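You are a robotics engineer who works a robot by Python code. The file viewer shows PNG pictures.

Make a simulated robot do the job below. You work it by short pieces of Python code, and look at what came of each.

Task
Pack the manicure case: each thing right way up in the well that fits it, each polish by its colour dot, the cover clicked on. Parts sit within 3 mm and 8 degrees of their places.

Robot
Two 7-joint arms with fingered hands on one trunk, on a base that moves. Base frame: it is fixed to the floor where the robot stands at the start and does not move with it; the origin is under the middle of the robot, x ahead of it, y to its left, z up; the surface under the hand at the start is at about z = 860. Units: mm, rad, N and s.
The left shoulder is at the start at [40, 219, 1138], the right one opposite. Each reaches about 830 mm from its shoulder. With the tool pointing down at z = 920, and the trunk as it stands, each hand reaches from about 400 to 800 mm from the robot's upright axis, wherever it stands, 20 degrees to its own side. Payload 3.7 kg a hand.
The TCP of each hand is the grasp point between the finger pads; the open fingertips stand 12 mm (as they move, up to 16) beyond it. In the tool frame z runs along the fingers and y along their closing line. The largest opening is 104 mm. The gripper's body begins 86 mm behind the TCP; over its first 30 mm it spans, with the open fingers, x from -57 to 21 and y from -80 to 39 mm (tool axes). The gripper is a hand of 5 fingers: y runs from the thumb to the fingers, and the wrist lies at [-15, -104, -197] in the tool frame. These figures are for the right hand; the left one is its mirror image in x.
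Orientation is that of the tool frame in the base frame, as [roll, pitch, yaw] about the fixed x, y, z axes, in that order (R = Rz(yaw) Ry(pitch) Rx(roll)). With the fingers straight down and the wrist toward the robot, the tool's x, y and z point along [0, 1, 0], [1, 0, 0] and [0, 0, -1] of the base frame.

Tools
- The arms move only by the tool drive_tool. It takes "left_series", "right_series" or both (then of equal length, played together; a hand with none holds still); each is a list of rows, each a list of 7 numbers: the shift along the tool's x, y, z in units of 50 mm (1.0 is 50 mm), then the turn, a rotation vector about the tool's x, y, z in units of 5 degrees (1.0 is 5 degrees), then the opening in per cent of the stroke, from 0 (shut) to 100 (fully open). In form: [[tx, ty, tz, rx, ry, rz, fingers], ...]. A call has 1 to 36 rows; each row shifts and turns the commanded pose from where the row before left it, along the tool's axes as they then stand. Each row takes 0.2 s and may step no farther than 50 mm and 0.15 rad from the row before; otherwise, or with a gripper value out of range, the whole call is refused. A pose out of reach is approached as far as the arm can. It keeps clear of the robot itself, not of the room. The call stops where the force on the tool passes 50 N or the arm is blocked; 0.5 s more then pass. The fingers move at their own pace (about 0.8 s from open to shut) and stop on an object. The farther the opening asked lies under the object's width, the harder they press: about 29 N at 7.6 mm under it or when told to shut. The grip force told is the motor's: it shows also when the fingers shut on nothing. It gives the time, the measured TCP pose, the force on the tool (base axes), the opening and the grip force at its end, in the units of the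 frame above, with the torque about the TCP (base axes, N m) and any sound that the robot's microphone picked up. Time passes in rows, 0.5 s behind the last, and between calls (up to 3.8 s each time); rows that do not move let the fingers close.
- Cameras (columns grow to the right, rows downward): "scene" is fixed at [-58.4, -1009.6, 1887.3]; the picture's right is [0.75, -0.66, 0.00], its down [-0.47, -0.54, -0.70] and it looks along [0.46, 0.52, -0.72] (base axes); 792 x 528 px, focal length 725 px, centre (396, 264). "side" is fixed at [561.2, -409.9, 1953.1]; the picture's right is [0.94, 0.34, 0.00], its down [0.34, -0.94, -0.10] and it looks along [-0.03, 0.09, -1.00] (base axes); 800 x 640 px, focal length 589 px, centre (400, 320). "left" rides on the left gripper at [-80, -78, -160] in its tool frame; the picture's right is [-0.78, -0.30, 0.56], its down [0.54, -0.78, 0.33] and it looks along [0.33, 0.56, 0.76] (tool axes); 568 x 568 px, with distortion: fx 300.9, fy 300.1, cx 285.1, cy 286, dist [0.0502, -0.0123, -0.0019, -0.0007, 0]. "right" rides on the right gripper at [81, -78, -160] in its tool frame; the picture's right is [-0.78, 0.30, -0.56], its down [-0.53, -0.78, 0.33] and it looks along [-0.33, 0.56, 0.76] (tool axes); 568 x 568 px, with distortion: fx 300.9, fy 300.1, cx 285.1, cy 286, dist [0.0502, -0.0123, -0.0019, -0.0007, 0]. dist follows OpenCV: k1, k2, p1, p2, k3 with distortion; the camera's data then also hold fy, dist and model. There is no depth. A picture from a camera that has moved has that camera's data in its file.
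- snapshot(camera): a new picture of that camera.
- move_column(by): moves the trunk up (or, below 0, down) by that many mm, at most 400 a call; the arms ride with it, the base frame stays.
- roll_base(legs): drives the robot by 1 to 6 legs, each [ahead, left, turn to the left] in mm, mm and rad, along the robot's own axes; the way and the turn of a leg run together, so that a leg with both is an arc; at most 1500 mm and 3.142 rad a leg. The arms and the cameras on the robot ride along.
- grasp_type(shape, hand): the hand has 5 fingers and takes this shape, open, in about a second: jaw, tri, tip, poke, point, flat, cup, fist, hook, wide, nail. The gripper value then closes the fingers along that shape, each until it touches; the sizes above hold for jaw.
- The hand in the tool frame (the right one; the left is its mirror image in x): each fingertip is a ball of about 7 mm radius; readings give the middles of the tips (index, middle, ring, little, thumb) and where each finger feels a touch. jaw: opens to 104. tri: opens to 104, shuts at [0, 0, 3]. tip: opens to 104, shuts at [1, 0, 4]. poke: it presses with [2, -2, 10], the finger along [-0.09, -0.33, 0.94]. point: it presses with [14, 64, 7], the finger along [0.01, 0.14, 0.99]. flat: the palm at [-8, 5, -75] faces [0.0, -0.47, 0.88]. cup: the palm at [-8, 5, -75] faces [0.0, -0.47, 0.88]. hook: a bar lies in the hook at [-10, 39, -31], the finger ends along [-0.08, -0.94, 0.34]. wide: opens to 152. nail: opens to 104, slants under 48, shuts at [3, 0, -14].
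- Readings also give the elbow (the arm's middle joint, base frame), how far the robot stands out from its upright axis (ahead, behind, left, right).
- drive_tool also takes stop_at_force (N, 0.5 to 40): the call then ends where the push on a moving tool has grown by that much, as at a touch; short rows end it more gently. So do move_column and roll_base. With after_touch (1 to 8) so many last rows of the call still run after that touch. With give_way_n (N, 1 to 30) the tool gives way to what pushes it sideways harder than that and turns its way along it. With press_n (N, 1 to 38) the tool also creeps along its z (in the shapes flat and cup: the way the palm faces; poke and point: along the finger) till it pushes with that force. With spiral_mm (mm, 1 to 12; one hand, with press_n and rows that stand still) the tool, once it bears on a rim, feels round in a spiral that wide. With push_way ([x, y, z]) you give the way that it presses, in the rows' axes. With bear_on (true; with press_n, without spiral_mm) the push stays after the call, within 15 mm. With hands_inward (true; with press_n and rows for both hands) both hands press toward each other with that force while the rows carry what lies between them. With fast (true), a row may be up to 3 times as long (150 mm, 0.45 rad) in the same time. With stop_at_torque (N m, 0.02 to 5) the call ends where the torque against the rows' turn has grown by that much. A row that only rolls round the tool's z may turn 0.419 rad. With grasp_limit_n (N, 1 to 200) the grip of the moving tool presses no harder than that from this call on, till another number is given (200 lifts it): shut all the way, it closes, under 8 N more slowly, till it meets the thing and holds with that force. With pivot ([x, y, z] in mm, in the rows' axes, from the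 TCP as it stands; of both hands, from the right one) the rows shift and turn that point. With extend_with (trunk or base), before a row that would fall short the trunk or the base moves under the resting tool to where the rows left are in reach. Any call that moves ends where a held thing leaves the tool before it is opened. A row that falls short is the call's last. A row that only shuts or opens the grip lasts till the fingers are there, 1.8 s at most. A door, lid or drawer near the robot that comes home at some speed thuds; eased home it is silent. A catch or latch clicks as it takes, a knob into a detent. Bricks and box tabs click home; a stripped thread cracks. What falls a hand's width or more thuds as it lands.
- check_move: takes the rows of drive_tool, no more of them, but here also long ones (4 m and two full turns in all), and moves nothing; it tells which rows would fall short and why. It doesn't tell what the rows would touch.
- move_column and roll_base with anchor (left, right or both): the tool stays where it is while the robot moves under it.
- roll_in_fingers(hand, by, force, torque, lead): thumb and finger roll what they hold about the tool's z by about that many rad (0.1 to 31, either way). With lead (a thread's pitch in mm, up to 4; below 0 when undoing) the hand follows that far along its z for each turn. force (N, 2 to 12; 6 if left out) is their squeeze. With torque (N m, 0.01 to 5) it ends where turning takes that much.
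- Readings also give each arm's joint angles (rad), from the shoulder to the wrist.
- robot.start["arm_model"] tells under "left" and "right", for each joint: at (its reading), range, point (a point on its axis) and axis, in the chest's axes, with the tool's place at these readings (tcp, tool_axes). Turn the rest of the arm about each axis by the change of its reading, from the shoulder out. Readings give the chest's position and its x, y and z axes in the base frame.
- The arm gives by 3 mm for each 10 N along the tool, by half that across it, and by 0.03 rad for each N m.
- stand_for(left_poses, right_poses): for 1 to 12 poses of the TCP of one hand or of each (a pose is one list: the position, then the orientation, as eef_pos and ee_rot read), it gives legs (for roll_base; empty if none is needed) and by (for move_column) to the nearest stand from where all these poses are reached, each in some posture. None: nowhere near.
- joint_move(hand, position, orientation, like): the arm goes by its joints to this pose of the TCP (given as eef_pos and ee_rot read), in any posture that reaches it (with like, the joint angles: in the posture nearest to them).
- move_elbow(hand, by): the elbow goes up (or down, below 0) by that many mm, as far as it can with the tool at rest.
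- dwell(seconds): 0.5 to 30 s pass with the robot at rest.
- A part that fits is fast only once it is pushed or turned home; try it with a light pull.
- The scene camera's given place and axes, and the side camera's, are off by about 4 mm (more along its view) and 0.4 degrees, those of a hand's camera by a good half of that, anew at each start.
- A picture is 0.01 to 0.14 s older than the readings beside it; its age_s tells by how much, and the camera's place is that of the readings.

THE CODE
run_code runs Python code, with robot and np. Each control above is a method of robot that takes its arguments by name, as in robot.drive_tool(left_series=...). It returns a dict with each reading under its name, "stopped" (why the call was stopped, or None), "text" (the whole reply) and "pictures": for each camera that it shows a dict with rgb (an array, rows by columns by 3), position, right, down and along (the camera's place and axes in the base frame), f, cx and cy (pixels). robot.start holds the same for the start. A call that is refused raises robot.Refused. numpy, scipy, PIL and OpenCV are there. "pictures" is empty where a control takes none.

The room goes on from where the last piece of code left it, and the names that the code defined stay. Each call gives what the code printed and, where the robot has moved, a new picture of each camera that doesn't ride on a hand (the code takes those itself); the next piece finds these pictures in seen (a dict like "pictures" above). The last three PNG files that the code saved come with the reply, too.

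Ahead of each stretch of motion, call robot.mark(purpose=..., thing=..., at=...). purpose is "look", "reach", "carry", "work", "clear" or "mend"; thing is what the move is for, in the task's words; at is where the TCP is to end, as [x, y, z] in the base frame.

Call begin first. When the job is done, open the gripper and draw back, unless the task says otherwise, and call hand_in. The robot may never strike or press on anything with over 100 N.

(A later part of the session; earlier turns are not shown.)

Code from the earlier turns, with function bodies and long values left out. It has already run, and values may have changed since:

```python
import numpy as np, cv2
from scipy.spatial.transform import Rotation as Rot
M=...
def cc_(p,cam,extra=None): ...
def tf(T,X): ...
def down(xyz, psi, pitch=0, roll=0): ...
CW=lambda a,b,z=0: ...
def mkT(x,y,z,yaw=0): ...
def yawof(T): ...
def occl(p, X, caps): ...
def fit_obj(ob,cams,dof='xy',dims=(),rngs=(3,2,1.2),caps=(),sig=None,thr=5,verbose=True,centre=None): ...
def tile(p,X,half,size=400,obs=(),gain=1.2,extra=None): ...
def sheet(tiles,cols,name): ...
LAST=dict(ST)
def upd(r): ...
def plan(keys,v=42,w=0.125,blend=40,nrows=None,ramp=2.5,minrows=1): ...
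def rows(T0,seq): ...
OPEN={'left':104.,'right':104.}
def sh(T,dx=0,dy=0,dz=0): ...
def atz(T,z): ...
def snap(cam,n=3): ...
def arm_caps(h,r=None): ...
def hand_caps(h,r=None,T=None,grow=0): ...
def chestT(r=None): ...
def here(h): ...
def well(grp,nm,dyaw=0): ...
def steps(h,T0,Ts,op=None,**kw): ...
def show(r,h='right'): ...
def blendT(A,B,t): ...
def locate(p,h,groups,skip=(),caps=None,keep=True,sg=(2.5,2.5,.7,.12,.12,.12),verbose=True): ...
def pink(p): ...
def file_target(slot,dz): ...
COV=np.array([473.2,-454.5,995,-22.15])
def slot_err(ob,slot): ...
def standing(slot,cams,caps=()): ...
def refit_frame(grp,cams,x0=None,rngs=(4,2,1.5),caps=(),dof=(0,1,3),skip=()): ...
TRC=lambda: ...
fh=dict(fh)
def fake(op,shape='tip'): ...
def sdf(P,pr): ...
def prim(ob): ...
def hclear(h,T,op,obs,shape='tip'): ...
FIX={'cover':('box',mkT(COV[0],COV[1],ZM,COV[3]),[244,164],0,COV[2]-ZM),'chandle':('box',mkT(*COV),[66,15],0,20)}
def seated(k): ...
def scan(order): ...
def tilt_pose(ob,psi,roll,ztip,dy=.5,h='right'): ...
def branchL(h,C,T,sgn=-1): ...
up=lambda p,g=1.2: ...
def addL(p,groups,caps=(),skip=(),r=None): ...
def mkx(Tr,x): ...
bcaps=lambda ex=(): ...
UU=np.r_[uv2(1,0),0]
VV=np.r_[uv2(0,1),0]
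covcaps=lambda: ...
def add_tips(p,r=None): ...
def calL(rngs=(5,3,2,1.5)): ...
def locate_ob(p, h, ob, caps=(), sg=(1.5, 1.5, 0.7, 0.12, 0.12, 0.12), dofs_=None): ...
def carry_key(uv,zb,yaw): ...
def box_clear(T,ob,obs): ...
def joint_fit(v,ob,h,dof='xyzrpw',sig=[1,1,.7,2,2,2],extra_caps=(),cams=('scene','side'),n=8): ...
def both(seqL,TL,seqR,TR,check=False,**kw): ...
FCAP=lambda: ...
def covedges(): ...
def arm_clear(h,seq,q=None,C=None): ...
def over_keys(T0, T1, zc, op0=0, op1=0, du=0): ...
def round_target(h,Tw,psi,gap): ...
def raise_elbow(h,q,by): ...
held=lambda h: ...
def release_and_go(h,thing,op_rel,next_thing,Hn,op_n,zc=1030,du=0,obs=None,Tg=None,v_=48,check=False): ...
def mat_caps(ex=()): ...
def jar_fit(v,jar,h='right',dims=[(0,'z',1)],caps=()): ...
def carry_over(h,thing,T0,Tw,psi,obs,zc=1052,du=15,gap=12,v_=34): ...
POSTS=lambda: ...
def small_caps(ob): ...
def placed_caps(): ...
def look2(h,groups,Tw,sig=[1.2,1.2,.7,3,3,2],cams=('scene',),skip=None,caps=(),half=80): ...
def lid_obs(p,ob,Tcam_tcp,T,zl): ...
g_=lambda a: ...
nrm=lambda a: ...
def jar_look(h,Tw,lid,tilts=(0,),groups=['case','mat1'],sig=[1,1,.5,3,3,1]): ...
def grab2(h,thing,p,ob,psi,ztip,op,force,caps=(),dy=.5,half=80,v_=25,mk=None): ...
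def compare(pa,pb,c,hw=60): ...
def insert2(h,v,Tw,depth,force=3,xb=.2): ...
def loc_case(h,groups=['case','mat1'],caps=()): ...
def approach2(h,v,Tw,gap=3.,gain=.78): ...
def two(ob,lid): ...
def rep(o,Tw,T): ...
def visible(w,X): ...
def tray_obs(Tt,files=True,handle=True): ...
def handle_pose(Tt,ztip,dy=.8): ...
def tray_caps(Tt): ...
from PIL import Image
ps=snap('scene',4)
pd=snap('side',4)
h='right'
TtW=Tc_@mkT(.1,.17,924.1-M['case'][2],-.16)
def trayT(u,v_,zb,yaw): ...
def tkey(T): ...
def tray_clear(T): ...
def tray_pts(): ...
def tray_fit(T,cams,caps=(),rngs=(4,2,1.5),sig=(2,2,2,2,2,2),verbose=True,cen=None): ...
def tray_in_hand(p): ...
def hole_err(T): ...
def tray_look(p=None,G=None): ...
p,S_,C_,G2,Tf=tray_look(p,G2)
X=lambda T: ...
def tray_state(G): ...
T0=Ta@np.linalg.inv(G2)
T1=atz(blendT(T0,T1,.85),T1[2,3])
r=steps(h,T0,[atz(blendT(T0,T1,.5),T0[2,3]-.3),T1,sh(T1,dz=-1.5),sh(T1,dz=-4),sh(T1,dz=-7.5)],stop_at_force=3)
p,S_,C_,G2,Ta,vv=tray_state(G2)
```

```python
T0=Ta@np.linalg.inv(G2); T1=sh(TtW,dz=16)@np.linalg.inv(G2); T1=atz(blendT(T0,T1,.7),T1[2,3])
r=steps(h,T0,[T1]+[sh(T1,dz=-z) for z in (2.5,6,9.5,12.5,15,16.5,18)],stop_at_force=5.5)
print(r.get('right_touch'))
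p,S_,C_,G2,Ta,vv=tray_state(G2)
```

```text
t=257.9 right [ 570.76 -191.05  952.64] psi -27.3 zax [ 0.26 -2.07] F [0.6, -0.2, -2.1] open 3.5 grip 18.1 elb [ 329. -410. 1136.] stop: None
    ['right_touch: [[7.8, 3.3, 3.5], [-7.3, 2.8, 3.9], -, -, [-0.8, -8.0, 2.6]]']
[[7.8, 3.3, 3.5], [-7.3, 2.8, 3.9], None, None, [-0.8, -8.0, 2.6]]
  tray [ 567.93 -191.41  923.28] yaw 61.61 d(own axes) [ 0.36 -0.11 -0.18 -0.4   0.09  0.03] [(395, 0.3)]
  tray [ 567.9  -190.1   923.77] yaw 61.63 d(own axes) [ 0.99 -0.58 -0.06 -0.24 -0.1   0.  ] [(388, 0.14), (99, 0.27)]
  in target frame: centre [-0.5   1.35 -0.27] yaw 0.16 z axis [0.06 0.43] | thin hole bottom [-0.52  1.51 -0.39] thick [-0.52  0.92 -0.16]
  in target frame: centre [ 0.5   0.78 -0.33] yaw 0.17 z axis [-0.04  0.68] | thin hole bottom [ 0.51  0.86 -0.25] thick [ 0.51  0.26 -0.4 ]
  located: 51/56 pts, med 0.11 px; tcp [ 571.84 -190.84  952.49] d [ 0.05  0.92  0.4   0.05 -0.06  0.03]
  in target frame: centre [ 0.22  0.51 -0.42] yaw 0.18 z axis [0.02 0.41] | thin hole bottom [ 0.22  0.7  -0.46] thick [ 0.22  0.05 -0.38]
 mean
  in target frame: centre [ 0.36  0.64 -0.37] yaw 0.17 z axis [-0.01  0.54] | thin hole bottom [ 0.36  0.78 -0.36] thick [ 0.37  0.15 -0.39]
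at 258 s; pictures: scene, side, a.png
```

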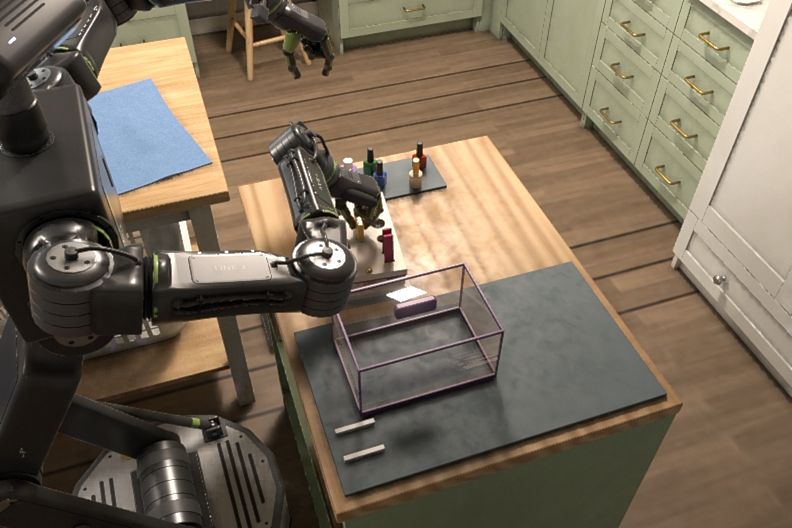

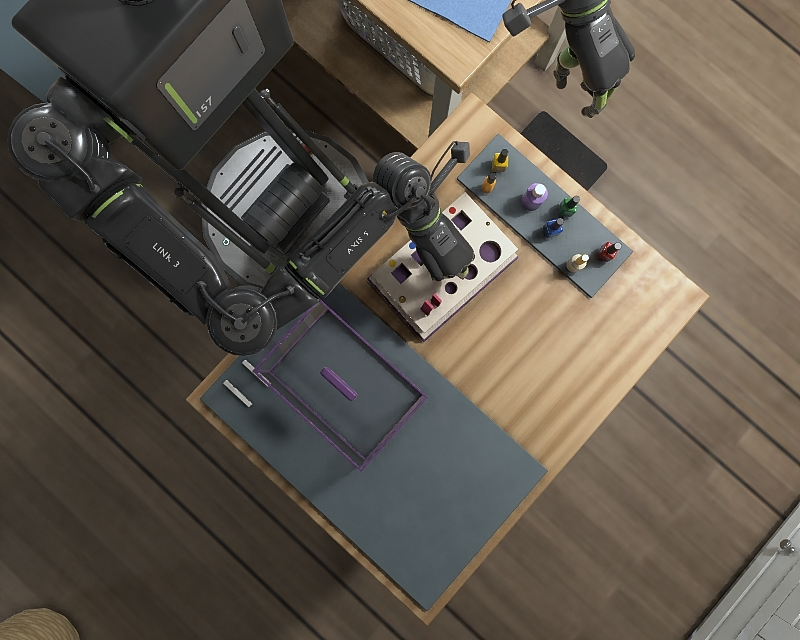

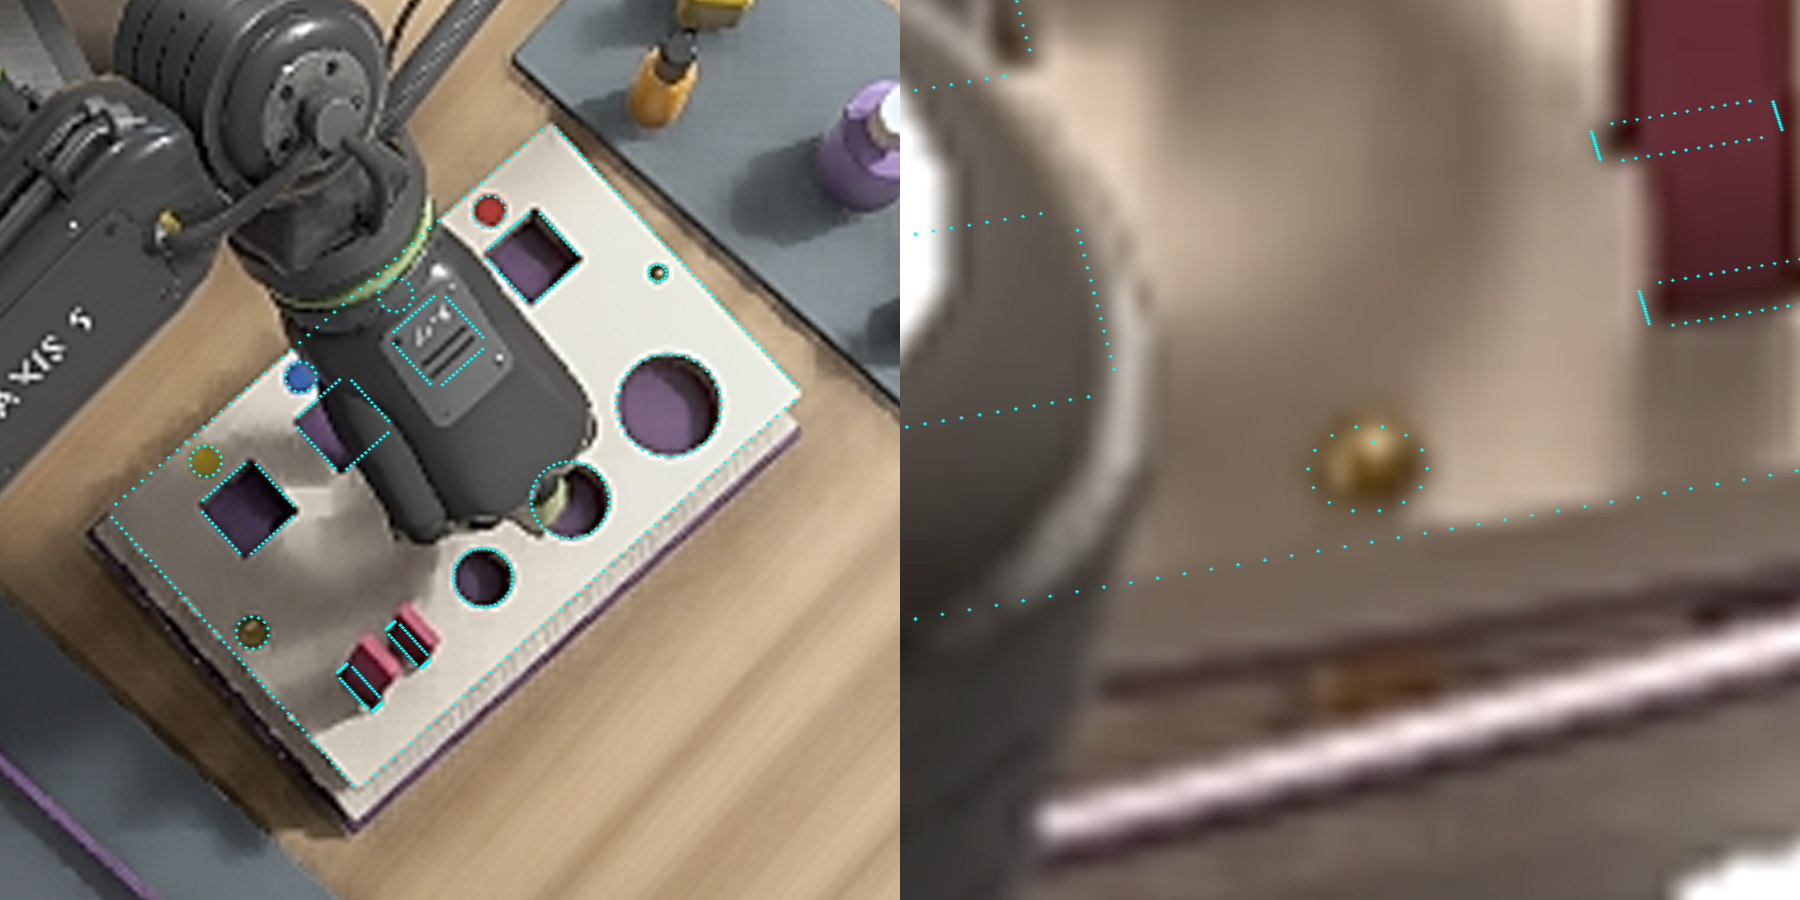

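```python
T0=here(h)
r=steps(h,T0,[sh(T0,dz=-1.2),sh(T0,dz=-2.6),sh(T0,dz=-3.4)],stop_at_force=4.5)
print(r.get('right_touch'))
p,S_,C_,G2,Ta,vv=tray_state(G2)
print(FIX['cover'],FIX['chandle'])
```

```text
t=259.2 right [ 571.84 -190.84  952.09] psi -27.3 zax [ 0.16 -2.02] F [1.9, -0.2, -1.4] open 4.0 grip 17.9 elb [ 329. -410. 1136.] stop: stopped in row 3 (right hand): the force on the tool changed by as much as was asked; the 
    ['right_touch: [[7.4, 4.1, 4.5], [-6.8, 3.2, 4.3], -, -, [-1.8, -7.8, 3.6]]']
[[7.4, 4.1, 4.5], [-6.8, 3.2, 4.3], None, None, [-1.8, -7.8, 3.6]]
  tray [ 567.56 -191.88  922.94] yaw 61.56 d(own axes) [-0.54  0.02  0.06  0.02  0.   -0.08] [(388, 0.32)]
  tray [ 567.69 -190.23  923.27] yaw 61.55 d(own axes) [ 0.61  0.32 -0.08 -0.25  0.08  0.01] [(386, 0.13), (95, 0.23)]
  in target frame: centre [-0.33  0.58 -0.75] yaw 0.08 z axis [0.07 0.3 ] | thin hole bottom [-0.36  0.62 -0.87] thick [-0.35  0.34 -0.63]
  in target frame: centre [ 0.28  0.9  -0.83] yaw 0.09 z axis [0.14 0.55] | thin hole bottom [ 0.23  0.88 -1.09] thick [ 0.23  0.56 -0.57]
  located: 51/58 pts, med 0.10 px; tcp [ 571.8  -190.52  952.02] d [ 0.08  1.25  0.34  0.06 -0.02  0.02]
  in target frame: centre [-0.06  0.76 -0.82] yaw 0.12 z axis [0.05 0.33] | thin hole bottom [-0.08  0.86 -0.91] thick [-0.08  0.44 -0.73]
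 mean
  in target frame: centre [ 0.11  0.83 -0.83] yaw 0.10 z axis [0.1  0.44] | thin hole bottom [ 0.08  0.87 -1.  ] thick [ 0.08  0.5  -0.65]
('box', array([[   0.93,    0.38,    0.  ,  473.2 ],
       [  -0.38,    0.93,    0.  , -454.5 ],
       [   0.  ,    0.  ,    1.  ,  867.  ],
       [   0.  ,    0.  ,    0.  ,    1.  ]]), [244, 164], 0, np.float64(128.0)) ('box', array([[   0.93,    0.38,    0.  ,  473.2 ],
       [  -0.38,    0.93,    0.  , -454.5 ],
       [   0.  ,    0.  ,    1.  ,  995.  ],
       [   0.  ,    0.  ,    0.  ,    1.  ]]), [66, 15], 0, 20)
at 259 s; pictures: scene, side, a.png
```

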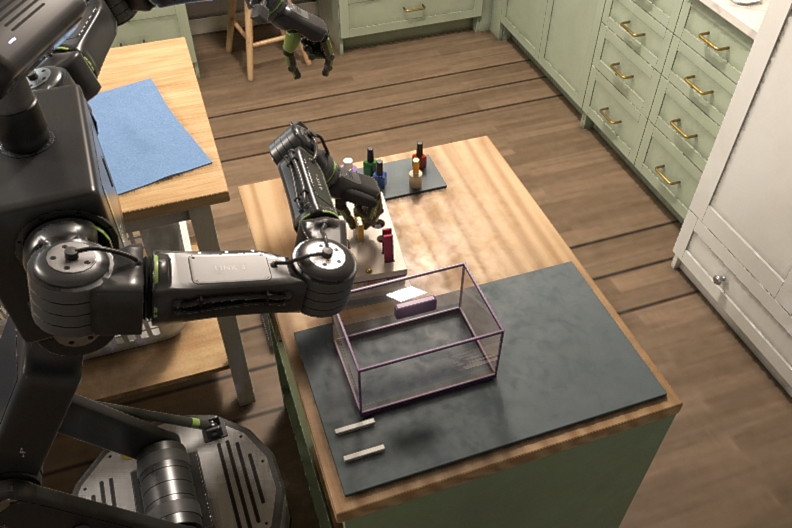

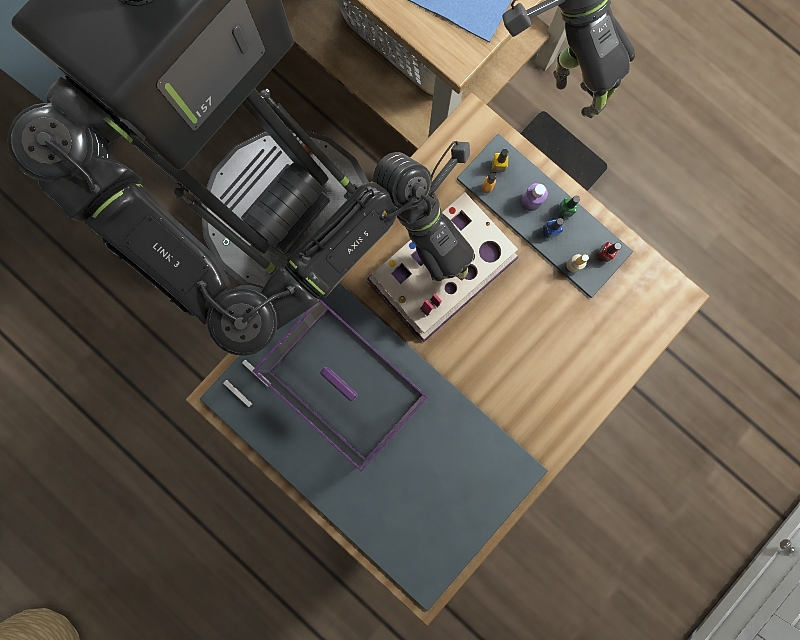

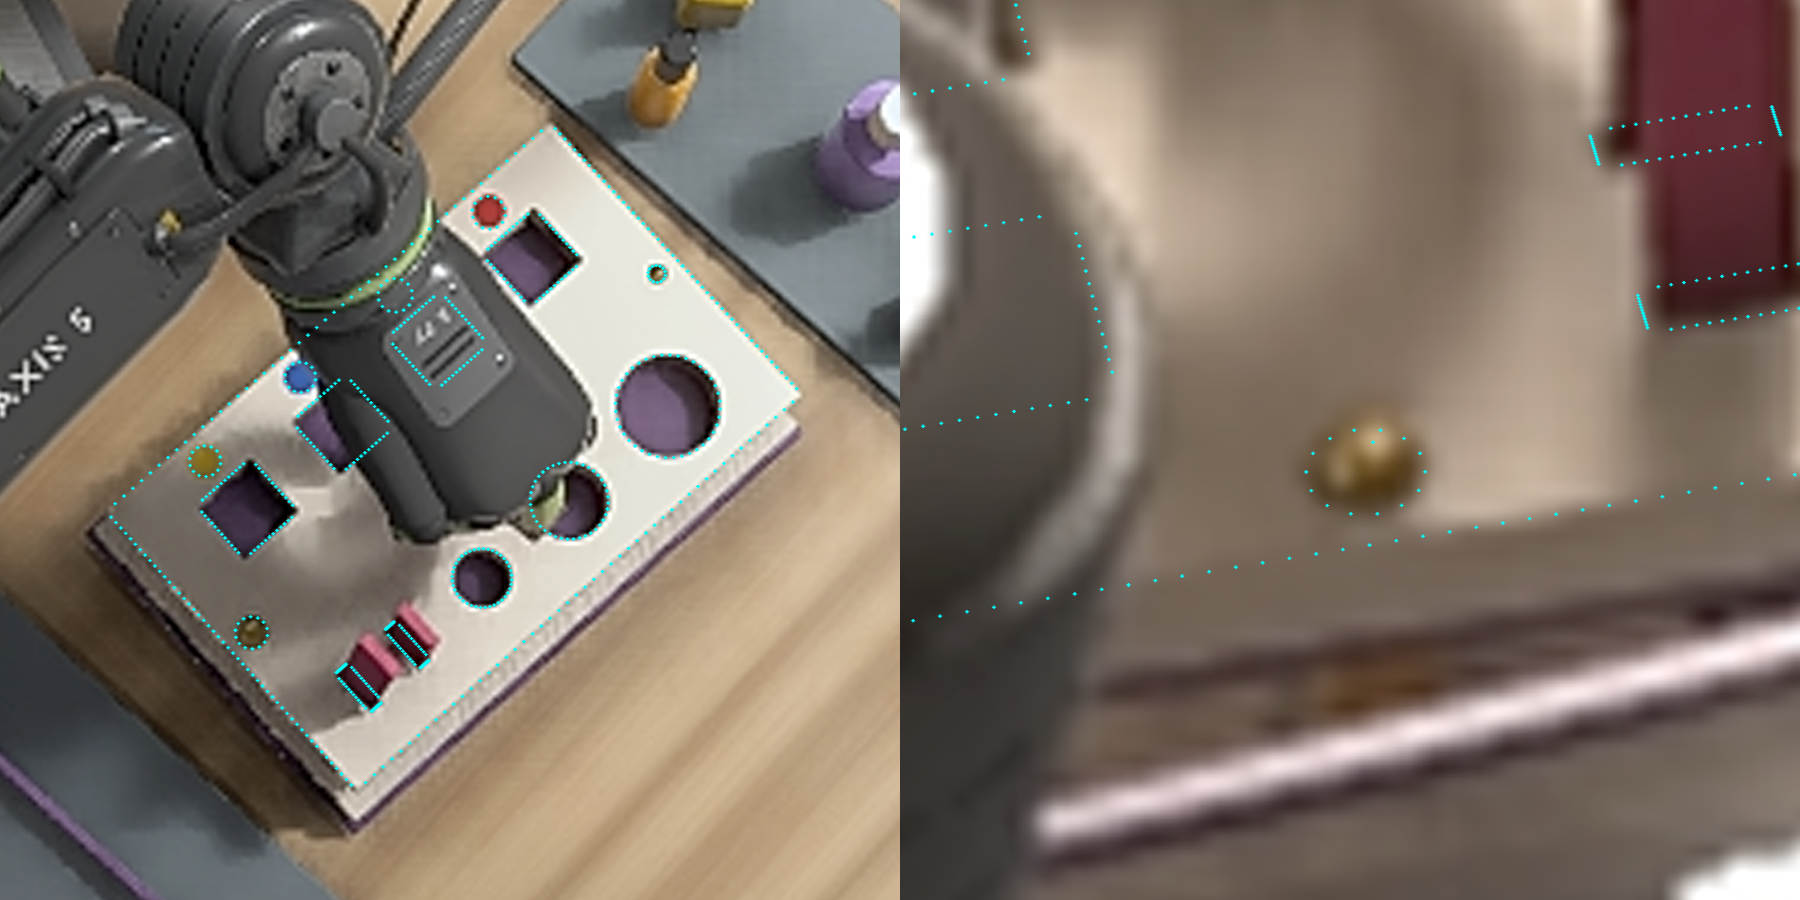

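```python
M['tray']=np.array([*Ta[:3,3],yawof(Ta)]); Tt=mkT(*M['tray']); print(M['tray'])
for s_ in('s1','s2'): standing(s_,[S_,C_],caps=hand_caps('right',grow=2))
C=chestT(); print(C[:3,3],LAST['right_joint angles'])
Sc=cc_(ps,'scene'); Ss=cc_(pd,'side')
Xw=np.array([tf(Tt,[*M['tray.'+k][:2],z]) for k in('red','green','blue','yellow','rem','top','oil') for z in (0,50)])
Tcov=mkT(*COV)
def arm_caps_sim(h,T,o):
    q_,e,E,W_,S=o; m=np.array([1 if h=='right' else -1,1,1])
    return hand_caps(h,r=fake(40,'tri'),T=T)+[(W_,E,55),(E,S,60),(tf(T,np.array([90,-85,-172])*m),W_,22)]
T0=here('right')
for psi,z,du,dv in ((67.85,1060,0,0),(67.85,1100,0,0),(40,1080,0,0),(20,1080,0,0),(0,1080,0,0),(-20,1080,60,0),(67.85,1060,30,-30)):
    Hn=down([*(Tcov[:2,3]+UU[:2]*du+VV[:2]*dv),z],psi)
    seq=plan([(T0,30),(sh(T0,dz=70),30),(atz(blendT(T0,Hn,.4),1085),34),(Hn,40)],v=45,w=.125,blend=60)
    o=arm_clear('right',seq); cp=arm_caps_sim('right',Hn,o[-1])
    print(psi,z,len(seq),'occl scene',occl(Sc,Xw,cp).astype(int),'side',occl(Ss,Xw,cp).astype(int),'q',o[-1][0],'elb',o[-1][2])
```

```text
[ 567.67 -190.42  923.27   61.56]
fA pos [ 577.01 -263.52  946.23] yaw -4.8 tilt [-27.28 -50.38] d [-0.41  0.13  1.51] dims [] sd [0.76 0.38 0.26] [(0, 33, 0.21), (1, 33, 0.51)]
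  foot (a,b,z) [ -0.07   0.16 -13.91] top [ 0.71 -1.63 59.87] lean a,b (deg) [ 0.61 -1.39] twist -0.0
fA pos [ 566.03 -280.77  939.44] yaw 70.8 tilt [-27.1  -49.85] d [-6.66 -7.67  2.66] dims [] sd [0.66 0.34 0.22] [(0, 30, 0.16), (1, 30, 0.26)]
  foot (a,b,z) [ -0.91  -0.15 -20.1 ] top [ 9.38  1.53 52.96] lean a,b (deg) [7.98 1.3 ] twist 0.1
[  86.6  -63.6 1214.9] [1.325, 0.136, -1.501, 1.634, 0.66, -1.662, 1.559]
  arm: forearm 98 upper 92 end 184 204 elbow z [1143, 1156, 1174, 1180, 1185, 1189, 1192, 1193, 1192, 1191, 1188, 1186, 1183, 1181, 1179, 1178, 1178, 1178] err 0.0 margin 0.25
67.85 1060 18 occl scene [0 0 0 0 0 0 0 0 0 0 0 0 1 0] side [0 0 0 0 0 0 0 0 0 0 0 0 0 0] q [ 1.34  0.9  -1.08  1.44  1.94 -1.51 -0.99] elb [ 165.68 -575.37 1178.22]
  arm: forearm 98 upper 92 end 203 209 elbow z [1143, 1156, 1174, 1180, 1185, 1189, 1192, 1194, 1194, 1194, 1193, 1192, 1191, 1190, 1190, 1191, 1192, 1192] err 0.0 margin 0.25
67.85 1100 18 occl scene [0 0 0 0 0 0 0 0 0 0 1 0 1 1] side [0 0 0 0 0 0 0 0 0 0 0 0 0 0] q [ 1.41  0.88 -1.05  1.41  1.95 -1.59 -0.94] elb [ 173.92 -573.55 1192.85]
  arm: forearm 98 upper 92 end 206 237 elbow z [1143, 1156, 1174, 1182, 1189, 1193, 1195, 1194, 1192, 1191, 1189, 1188, 1188, 1188] err 0.0 margin 0.25
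40 1080 14 occl scene [1 0 1 1 0 1 1 0 0 0 1 0 1 1] side [0 0 0 0 0 0 0 0 0 0 0 0 0 0] q [ 1.36  1.03 -1.08  1.68  1.76 -1.29 -0.42] elb [ 128.68 -588.31 1188.15]
  arm: forearm 98 upper 92 end 208 250 elbow z [1143, 1156, 1175, 1186, 1193, 1196, 1195, 1192, 1192, 1192, 1192] err 0.0 margin 0.25
20 1080 11 occl scene [1 1 1 1 1 1 1 1 1 1 1 1 1 1] side [0 0 0 0 0 0 0 0 0 0 0 0 0 0] q [ 1.37  1.08 -1.11  1.84  1.53 -1.22  0.04] elb [ 113.33 -592.14 1192.23]
  arm: forearm 98 upper 92 end 207 250 elbow z [1143, 1155, 1174, 1186, 1193, 1197, 1196, 1193, 1193, 1193, 1194] err 0.0 margin 0.25
0 1080 11 occl scene [1 1 1 1 1 1 1 1 1 1 1 1 1 1] side [0 0 0 0 0 0 0 0 0 0 0 0 0 0] q [ 1.38  1.08 -1.13  1.96  1.28 -1.29  0.52] elb [ 115.24 -591.89 1194.11]
  arm: forearm 98 upper 92 end 192 213 elbow z [1143, 1156, 1175, 1187, 1195, 1199, 1199, 1197, 1195, 1195, 1195] err 0.0 margin 0.25
-20 1080 11 occl scene [0 0 1 1 1 1 1 1 1 1 1 1 1 1] side [0 0 0 0 0 0 0 0 0 0 0 0 0 0] q [ 1.44  0.9  -1.19  1.77  1.06 -1.42  0.83] elb [ 170.28 -575.24 1195.34]
  arm: forearm 98 upper 92 end 186 196 elbow z [1143, 1156, 1173, 1180, 1185, 1189, 1192, 1193, 1193, 1191, 1189, 1186, 1184, 1182, 1181, 1181, 1182, 1182] err 0.0 margin 0.26
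67.85 1060 18 occl scene [0 0 0 0 0 0 0 0 0 0 0 0 0 0] side [0 0 0 0 0 0 0 0 0 0 0 0 0 0] q [ 1.38  0.85 -1.08  1.23  1.93 -1.58 -1.12] elb [ 181.54 -569.24 1182.85]
at 259 s; pictures: none, as the robot has not moved
```

```python
def fileob(slot,la=0,lb=0,da=0):
    W=well('tray',slot); o=dict(fh,T=file_target(slot,-13.5)); o['parts']=[dict(k='box',d=[73.8,17.2],z=[0,3.8],r=[.4],m=3,inner=0)]
    R=Rot.from_rotvec(np.radians(W[:3,1]*la-W[:3,0]*lb)).as_matrix(); c=W[:3,3]+[0,0,-7]; T=o['T'].copy(); T[:3,:3]=R@T[:3,:3]; T[:3,3]=c+R@(T[:3,3]-c)+W[:3,0]*da; o['T']=T; return o
fa,fb=fileob('s1'),fileob('s2'); cen=tf(Tt,[-74,-42,28])
S2=cc_(snap('side',16),'side'); C2=cc_(snap('scene',16),'scene')
sheet([tile(S2,cen,17,700),tile(C2,cen,20,700),tile(S2,cen,17,700,[fa,fb]),tile(C2,cen,20,700,[fa,fb])],2,'a.png')
```

```text
at 259 s; pictures: a.png
```

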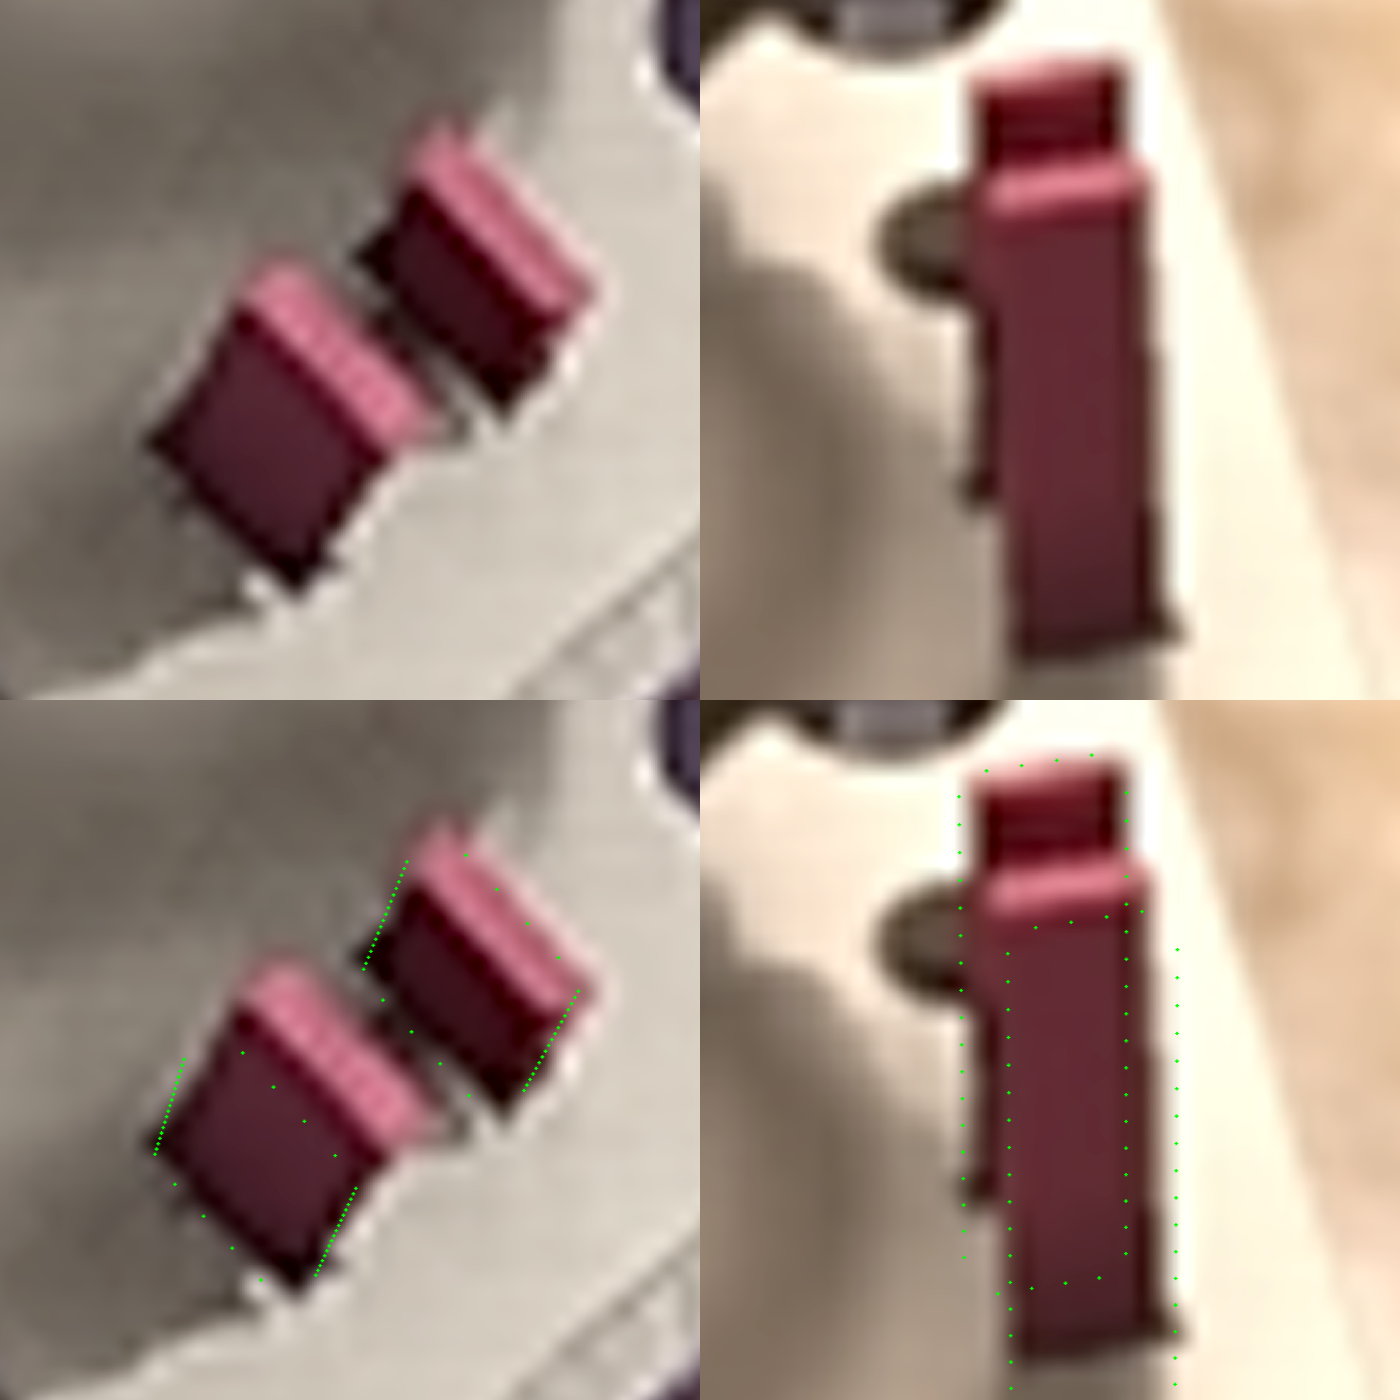

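```python
h='right'
Wb=well('tray','s2'); psiF=yawof(Tt)
HF=down([*Wb[:2,3],Tt[2,3]+60.3+13+14],psiF)
T0=here(h); obsT=tray_obs(Tt); obsT.update(cover=FIX['cover'],chandle=FIX['chandle'])
k0=sh(T0,dz=.5)
k1=sh(T0,dz=55); k2=atz(blendT(T0,HF,.45),1032); k3=atz(blendT(T0,HF,.95),1024)
seq=[(k0,27)]+plan([(k0,27),(k1,27),(k2,27),(k3,18),(HF,18)],v=40,w=.125,blend=35)
seq=[(T,27 if o>24 else 18) for T,o in seq]
for T,o in seq: print(T[:3,3].round(0),round(np.degrees(np.arctan2(T[1,1],T[0,1]))),o,hclear(h,T,o,obsT,'tri'),hclear(h,T,o,{k:obsT[k] for k in('fileA','fileB')},'tri'))
arm_clear(h,seq); print(robot.check_move(right_series=rows(T0,seq))['text'])
```

```text
[ 572. -191.  953.] -27 27 (5.5, 'handle') (9.7, 'fileA')
[ 572. -191.  960.] -27 27 (5.5, 'handle') (11.0, 'fileA')
[ 572. -191.  983.] -27 27 (11.8, 'handle') (25.7, 'fileA')
[ 571. -197. 1006.] -25 27 (31.1, 'handle') (38.7, 'fileA')
[ 571. -202. 1012.] -18 27 (36.5, 'handle') (39.5, 'fileA')
[ 570. -208. 1017.] -11 27 (39.8, 'fileA') (39.8, 'fileA')
[ 570. -215. 1021.] -4 27 (39.5, 'fileA') (39.5, 'fileA')
[ 569. -223. 1025.] 2 27 (39.0, 'fileA') (39.0, 'fileA')
[ 568. -230. 1027.] 9 27 (38.2, 'fileA') (38.2, 'fileA')
[ 568. -238. 1028.] 16 27 (37.1, 'fileA') (37.1, 'fileA')
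[ 567. -245. 1029.] 23 27 (35.7, 'fileA') (35.7, 'fileA')
[ 567. -252. 1029.] 29 18 (32.8, 'fileA') (32.8, 'fileA')
[ 566. -259. 1028.] 36 18 (30.9, 'fileA') (30.9, 'fileA')
[ 565. -266. 1026.] 43 18 (29.3, 'fileA') (29.3, 'fileA')
[ 565. -271. 1025.] 50 18 (27.7, 'fileA') (27.7, 'fileA')
[ 565. -276. 1024.] 56 18 (26.3, 'fileA') (26.3, 'fileA')
[ 564. -285. 1015.] 60 18 (17.4, 'fileA') (17.4, 'fileA')
[ 564. -286. 1011.] 62 18 (13.3, 'fileA') (13.3, 'fileA')
  arm: forearm 94 upper 88 end 122 121 elbow z [1139, 1142, 1154, 1166, 1170, 1172, 1174, 1176, 1176, 1177, 1176, 1176, 1174, 1172, 1170, 1167, 1162, 1160] err 0.0 margin 0.30
every row is in reach
right fingertips at the last pose, as now bent (base frame): [[560.0, -277.0, 1005.0], [575.0, -284.0, 1005.0], [583.0, -304.0, 1074.0], [593.0, -311.0, 1079.0], [558.0, -299.0, 1006.0]]
at 259 s; pictures: scene, side
```

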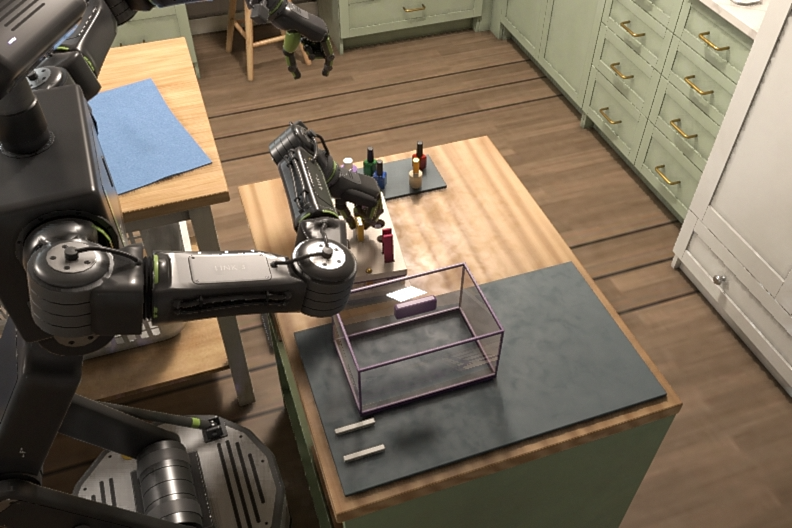

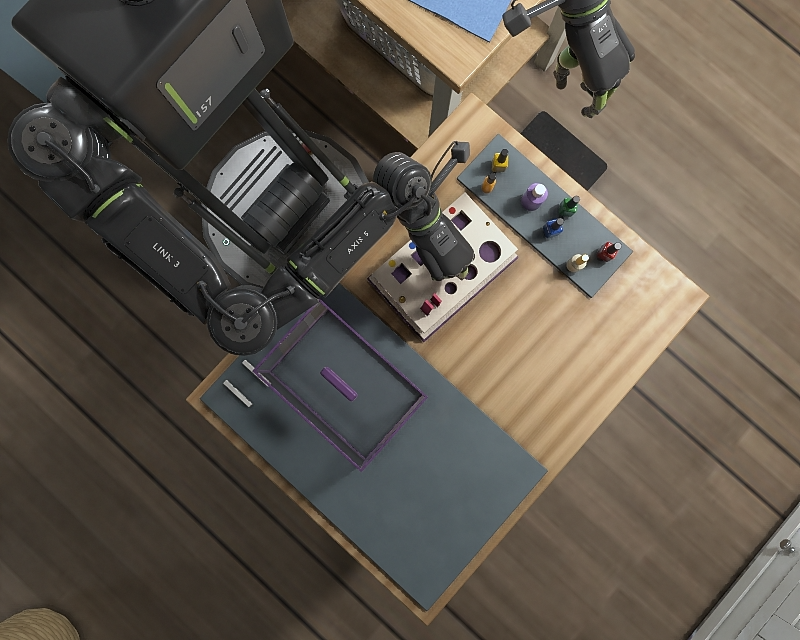

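```python
robot.mark(purpose='clear',thing='upper tray',at=list(map(float,k1[:3,3])))
r=steps(h,T0,[k0],[27]); print(r['right_fingertips'])
robot.mark(purpose='mend',thing='leaning nail file',at=list(map(float,sh(HF,dz=-26)[:3,3])))
r=upd(robot.drive_tool(right_series=rows(k0,seq[1:]))); OPEN[h]=18; show(r,h); print(r['right_fingertips'],(here(h)-HF)[:3,3])
p=snap('right',6); S_=cc_(snap('side',10),'side'); C_=cc_(snap('scene',10),'scene')
refit_frame('tray',[S_,C_],caps=arm_caps('right')+tray_caps(Tt),skip=('tray.s1','tray.s2')); Tt=mkT(*M['tray'])
v=locate(p,h,['tray'],['tray.s1','tray.s2'],caps=tray_caps(Tt),keep=False)
Image.fromarray(tile(v['pc'],tf(Tt,[-20,-10,20]),200,1200,[fileob('s1'),fileob('s2')],extra=X(Tt),gain=1.3)).save('a.png')
```

```text
t=260.7 right [ 571.4  -190.62  952.72] psi -27.1 zax [ 0.14 -2.07] F [-0.5, 0.2, -0.2] open 27.5 grip 0.0 elb [ 328. -410. 1140.] stop: None
[[8.6, 20.2, 3.9], [-8.5, 20.9, 4.0], [-25.1, -6.7, -56.1], [-35.6, -9.2, -63.4], [0.0, -21.9, 3.0]]
t=264.5 right [ 564.1  -286.72 1009.22] psi 61.6 zax [0.22 0.05] F [-0.8, -1.2, -0.3] open 19.5 grip 0.1 elb [ 263. -512. 1152.] stop: None
[[8.0, 15.2, 4.0], [-8.7, 15.8, 3.7], [-25.2, -7.3, -54.6], [-36.1, -7.1, -61.2], [0.2, -17.0, 2.6]] [ 0.38 -0.24 -1.35]
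tray [ 567.85 -190.29  923.27   61.6 ] 657 med 0.12
  located: 478/548 pts, med 0.10 px; tcp [ 562.72 -287.43 1009.55] d [-0.19  0.34  0.57 -0.03 -0.02 -0.23]
at 264 s; pictures: scene, side, a.png
```

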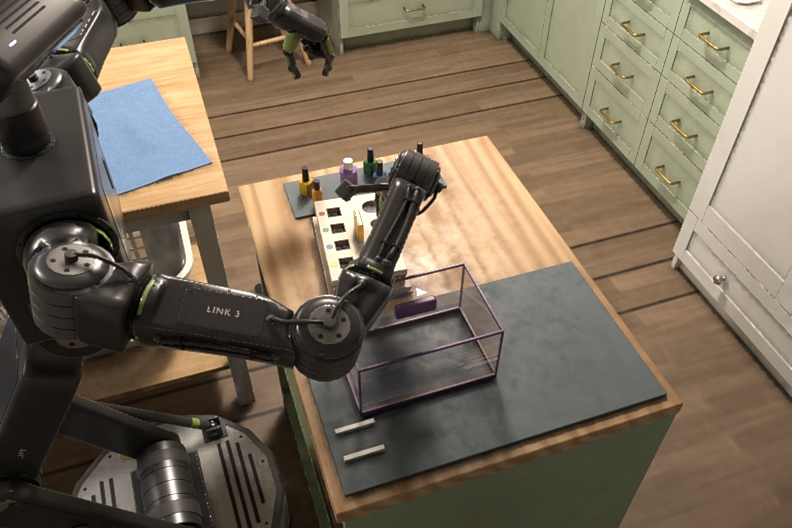

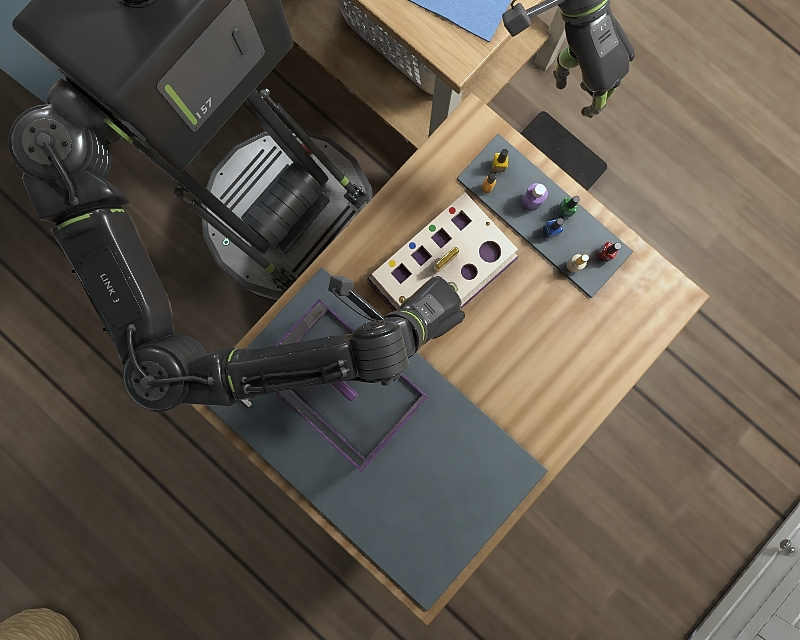

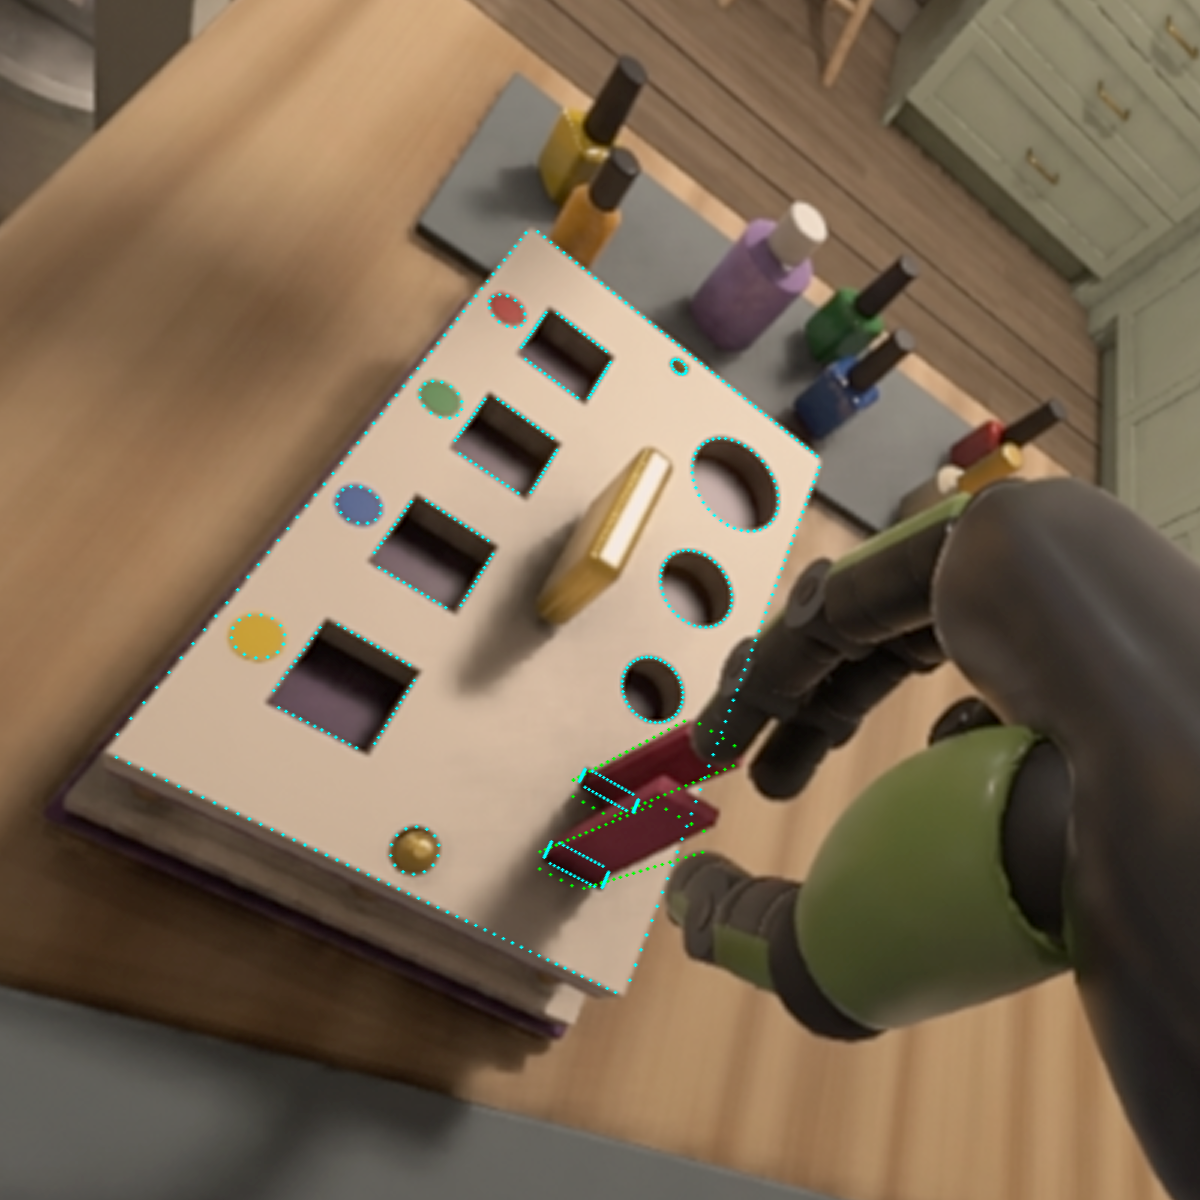

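```python
vF=v; pF=p
def filefit(slot,la,lb,cams,caps=(),hc=None):
    W=well('tray',slot); o=fileob(slot,la,lb)
    o=fit_obj(o,[pink(c) for c in cams],'xyzrp',centre=W[:3,3]+[0,0,-7],sig=[.4,.4,.4,3,3,3],caps=list(caps)+[(W[:3,3]+[0,0,-14]+W[:3,1]*s_,W[:3,3]+[0,0,-6]+W[:3,1]*s_,8) for s_ in (-5,5)],rngs=(2.5,2,1.5),thr=12); slot_err(o,slot); return o
fb=filefit('s2',5.5,2,[v['pc'],S2,C2]); fa=filefit('s1',1,-1,[S2,C2])
cen=tf(Tt,[-76,-42,40])
sheet([tile(v['pc'],cen,50,600,[fa,fb],gain=1.6),tile(S2,cen,17,600,[fa,fb]),tile(C2,cen,20,600,[fa,fb])],3,'a.png')
print(tf(np.linalg.inv(Tt),tf(v['tcp'],np.array(LAST['right_fingertips']))))
```

```text
fA pos [ 565.97 -281.32  946.22] yaw 64.9 tilt [-27.02 -50.13] d [-0.31  0.32 -0.06  0.04  1.84] dims [] sd [0.27 0.22 0.35 0.29 0.37] [(0, 34, 0.32), (1, 34, 0.17), (2, 34, 0.73)]
  foot (a,b,z) [ -0.58   0.38 -13.52] top [ 7.56  0.86 59.83] lean a,b (deg) [6.32 0.37] twist 0.1
fA pos [ 577.29 -263.77  946.67] yaw -10.1 tilt [-27.25 -50.4 ] d [ 0.59 -0.4   0.    0.49 -0.86] dims [] sd [0.27 0.38 0.36 0.52 0.43] [(0, 34, 0.16), (1, 34, 0.42)]
  foot (a,b,z) [ -0.09  -0.66 -13.5 ] top [ 0.11 -1.27 60.3 ] lean a,b (deg) [ 0.16 -0.48] twist 0.0
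[[ -72.65  -33.74   82.3 ]
 [ -72.11  -50.44   82.63]
 [ -95.4   -66.79  140.89]
 [ -95.25  -77.68  147.51]
 [-104.88  -41.44   83.63]]
at 264 s; pictures: a.png
```

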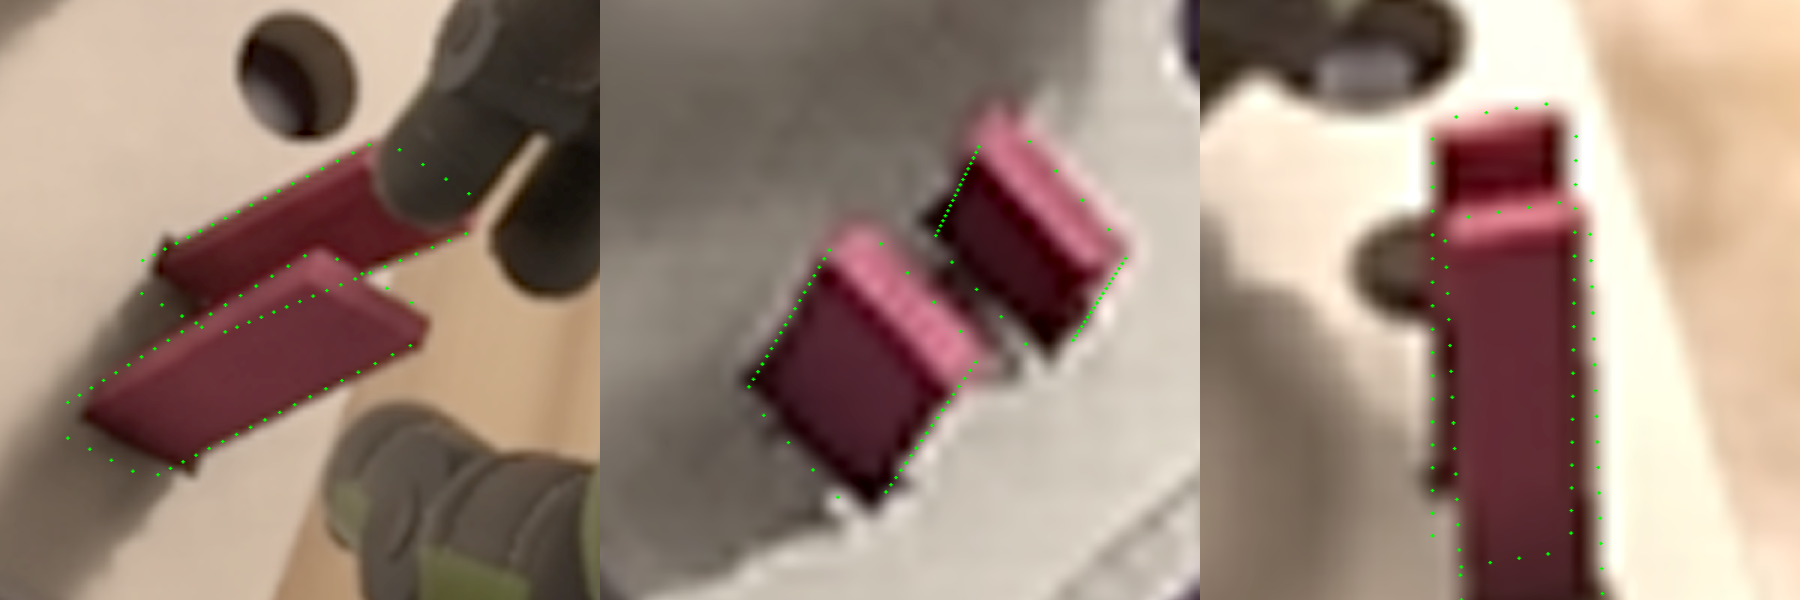

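```python
T0=v['tcp']; Ra=down([0,0,0],yawof(Tt))
def TT(a,b,z): T=Ra.copy(); T[:3,3]=tf(Tt,[a,b,z]); return T
print(tf(np.linalg.inv(Tt),T0[:3,3]))
Ts=[TT(-86.3,-42.0,80),TT(-85.8,-42.0,73),TT(-85.8,-42,69),TT(-87,-42,65.5),TT(-88,-42,62)]
r=steps(h,T0,Ts,[18]*5,stop_at_force=2.5); print(r.get('right_touch'))
def flook():
    p=snap('right',6); v=locate(p,h,['tray'],['tray.s1','tray.s2'],caps=tray_caps(Tt),keep=False)
    print(tf(np.linalg.inv(Tt),tf(v['tcp'],np.array(LAST['right_fingertips'])))[[0,1,4]])
    Image.fromarray(tile(v['pc'],cen,60,900,[fileob('s1'),fileob('s2')],gain=1.6)).save('a.png'); return v
v=flook()
```

```text
[-87.89 -41.69  86.28]
t=266.4 right [ 563.92 -285.63  987.15] psi 61.6 zax [-0.23 -0.18] F [0.6, -0.1, 1.3] open 19.5 grip 0.0 elb [ 262. -509. 1141.] stop: stopped in row 5 (right hand): the force on the tool changed by as much as was asked; the 
    ['right_touch: [-, [-8.1, 31.7, 1.8], -, -, -]']
[None, [-8.1, 31.7, 1.8], None, None, None]
  located: 453/535 pts, med 0.11 px; tcp [ 563.35 -286.18  986.82] d [ 0.86 -0.04  0.7   0.05  0.01 -0.07]
[[ -71.31  -33.65   59.45]
 [ -70.72  -50.36   59.72]
 [-103.51  -41.42   61.07]]
at 269 s; pictures: scene, side, a.png
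```

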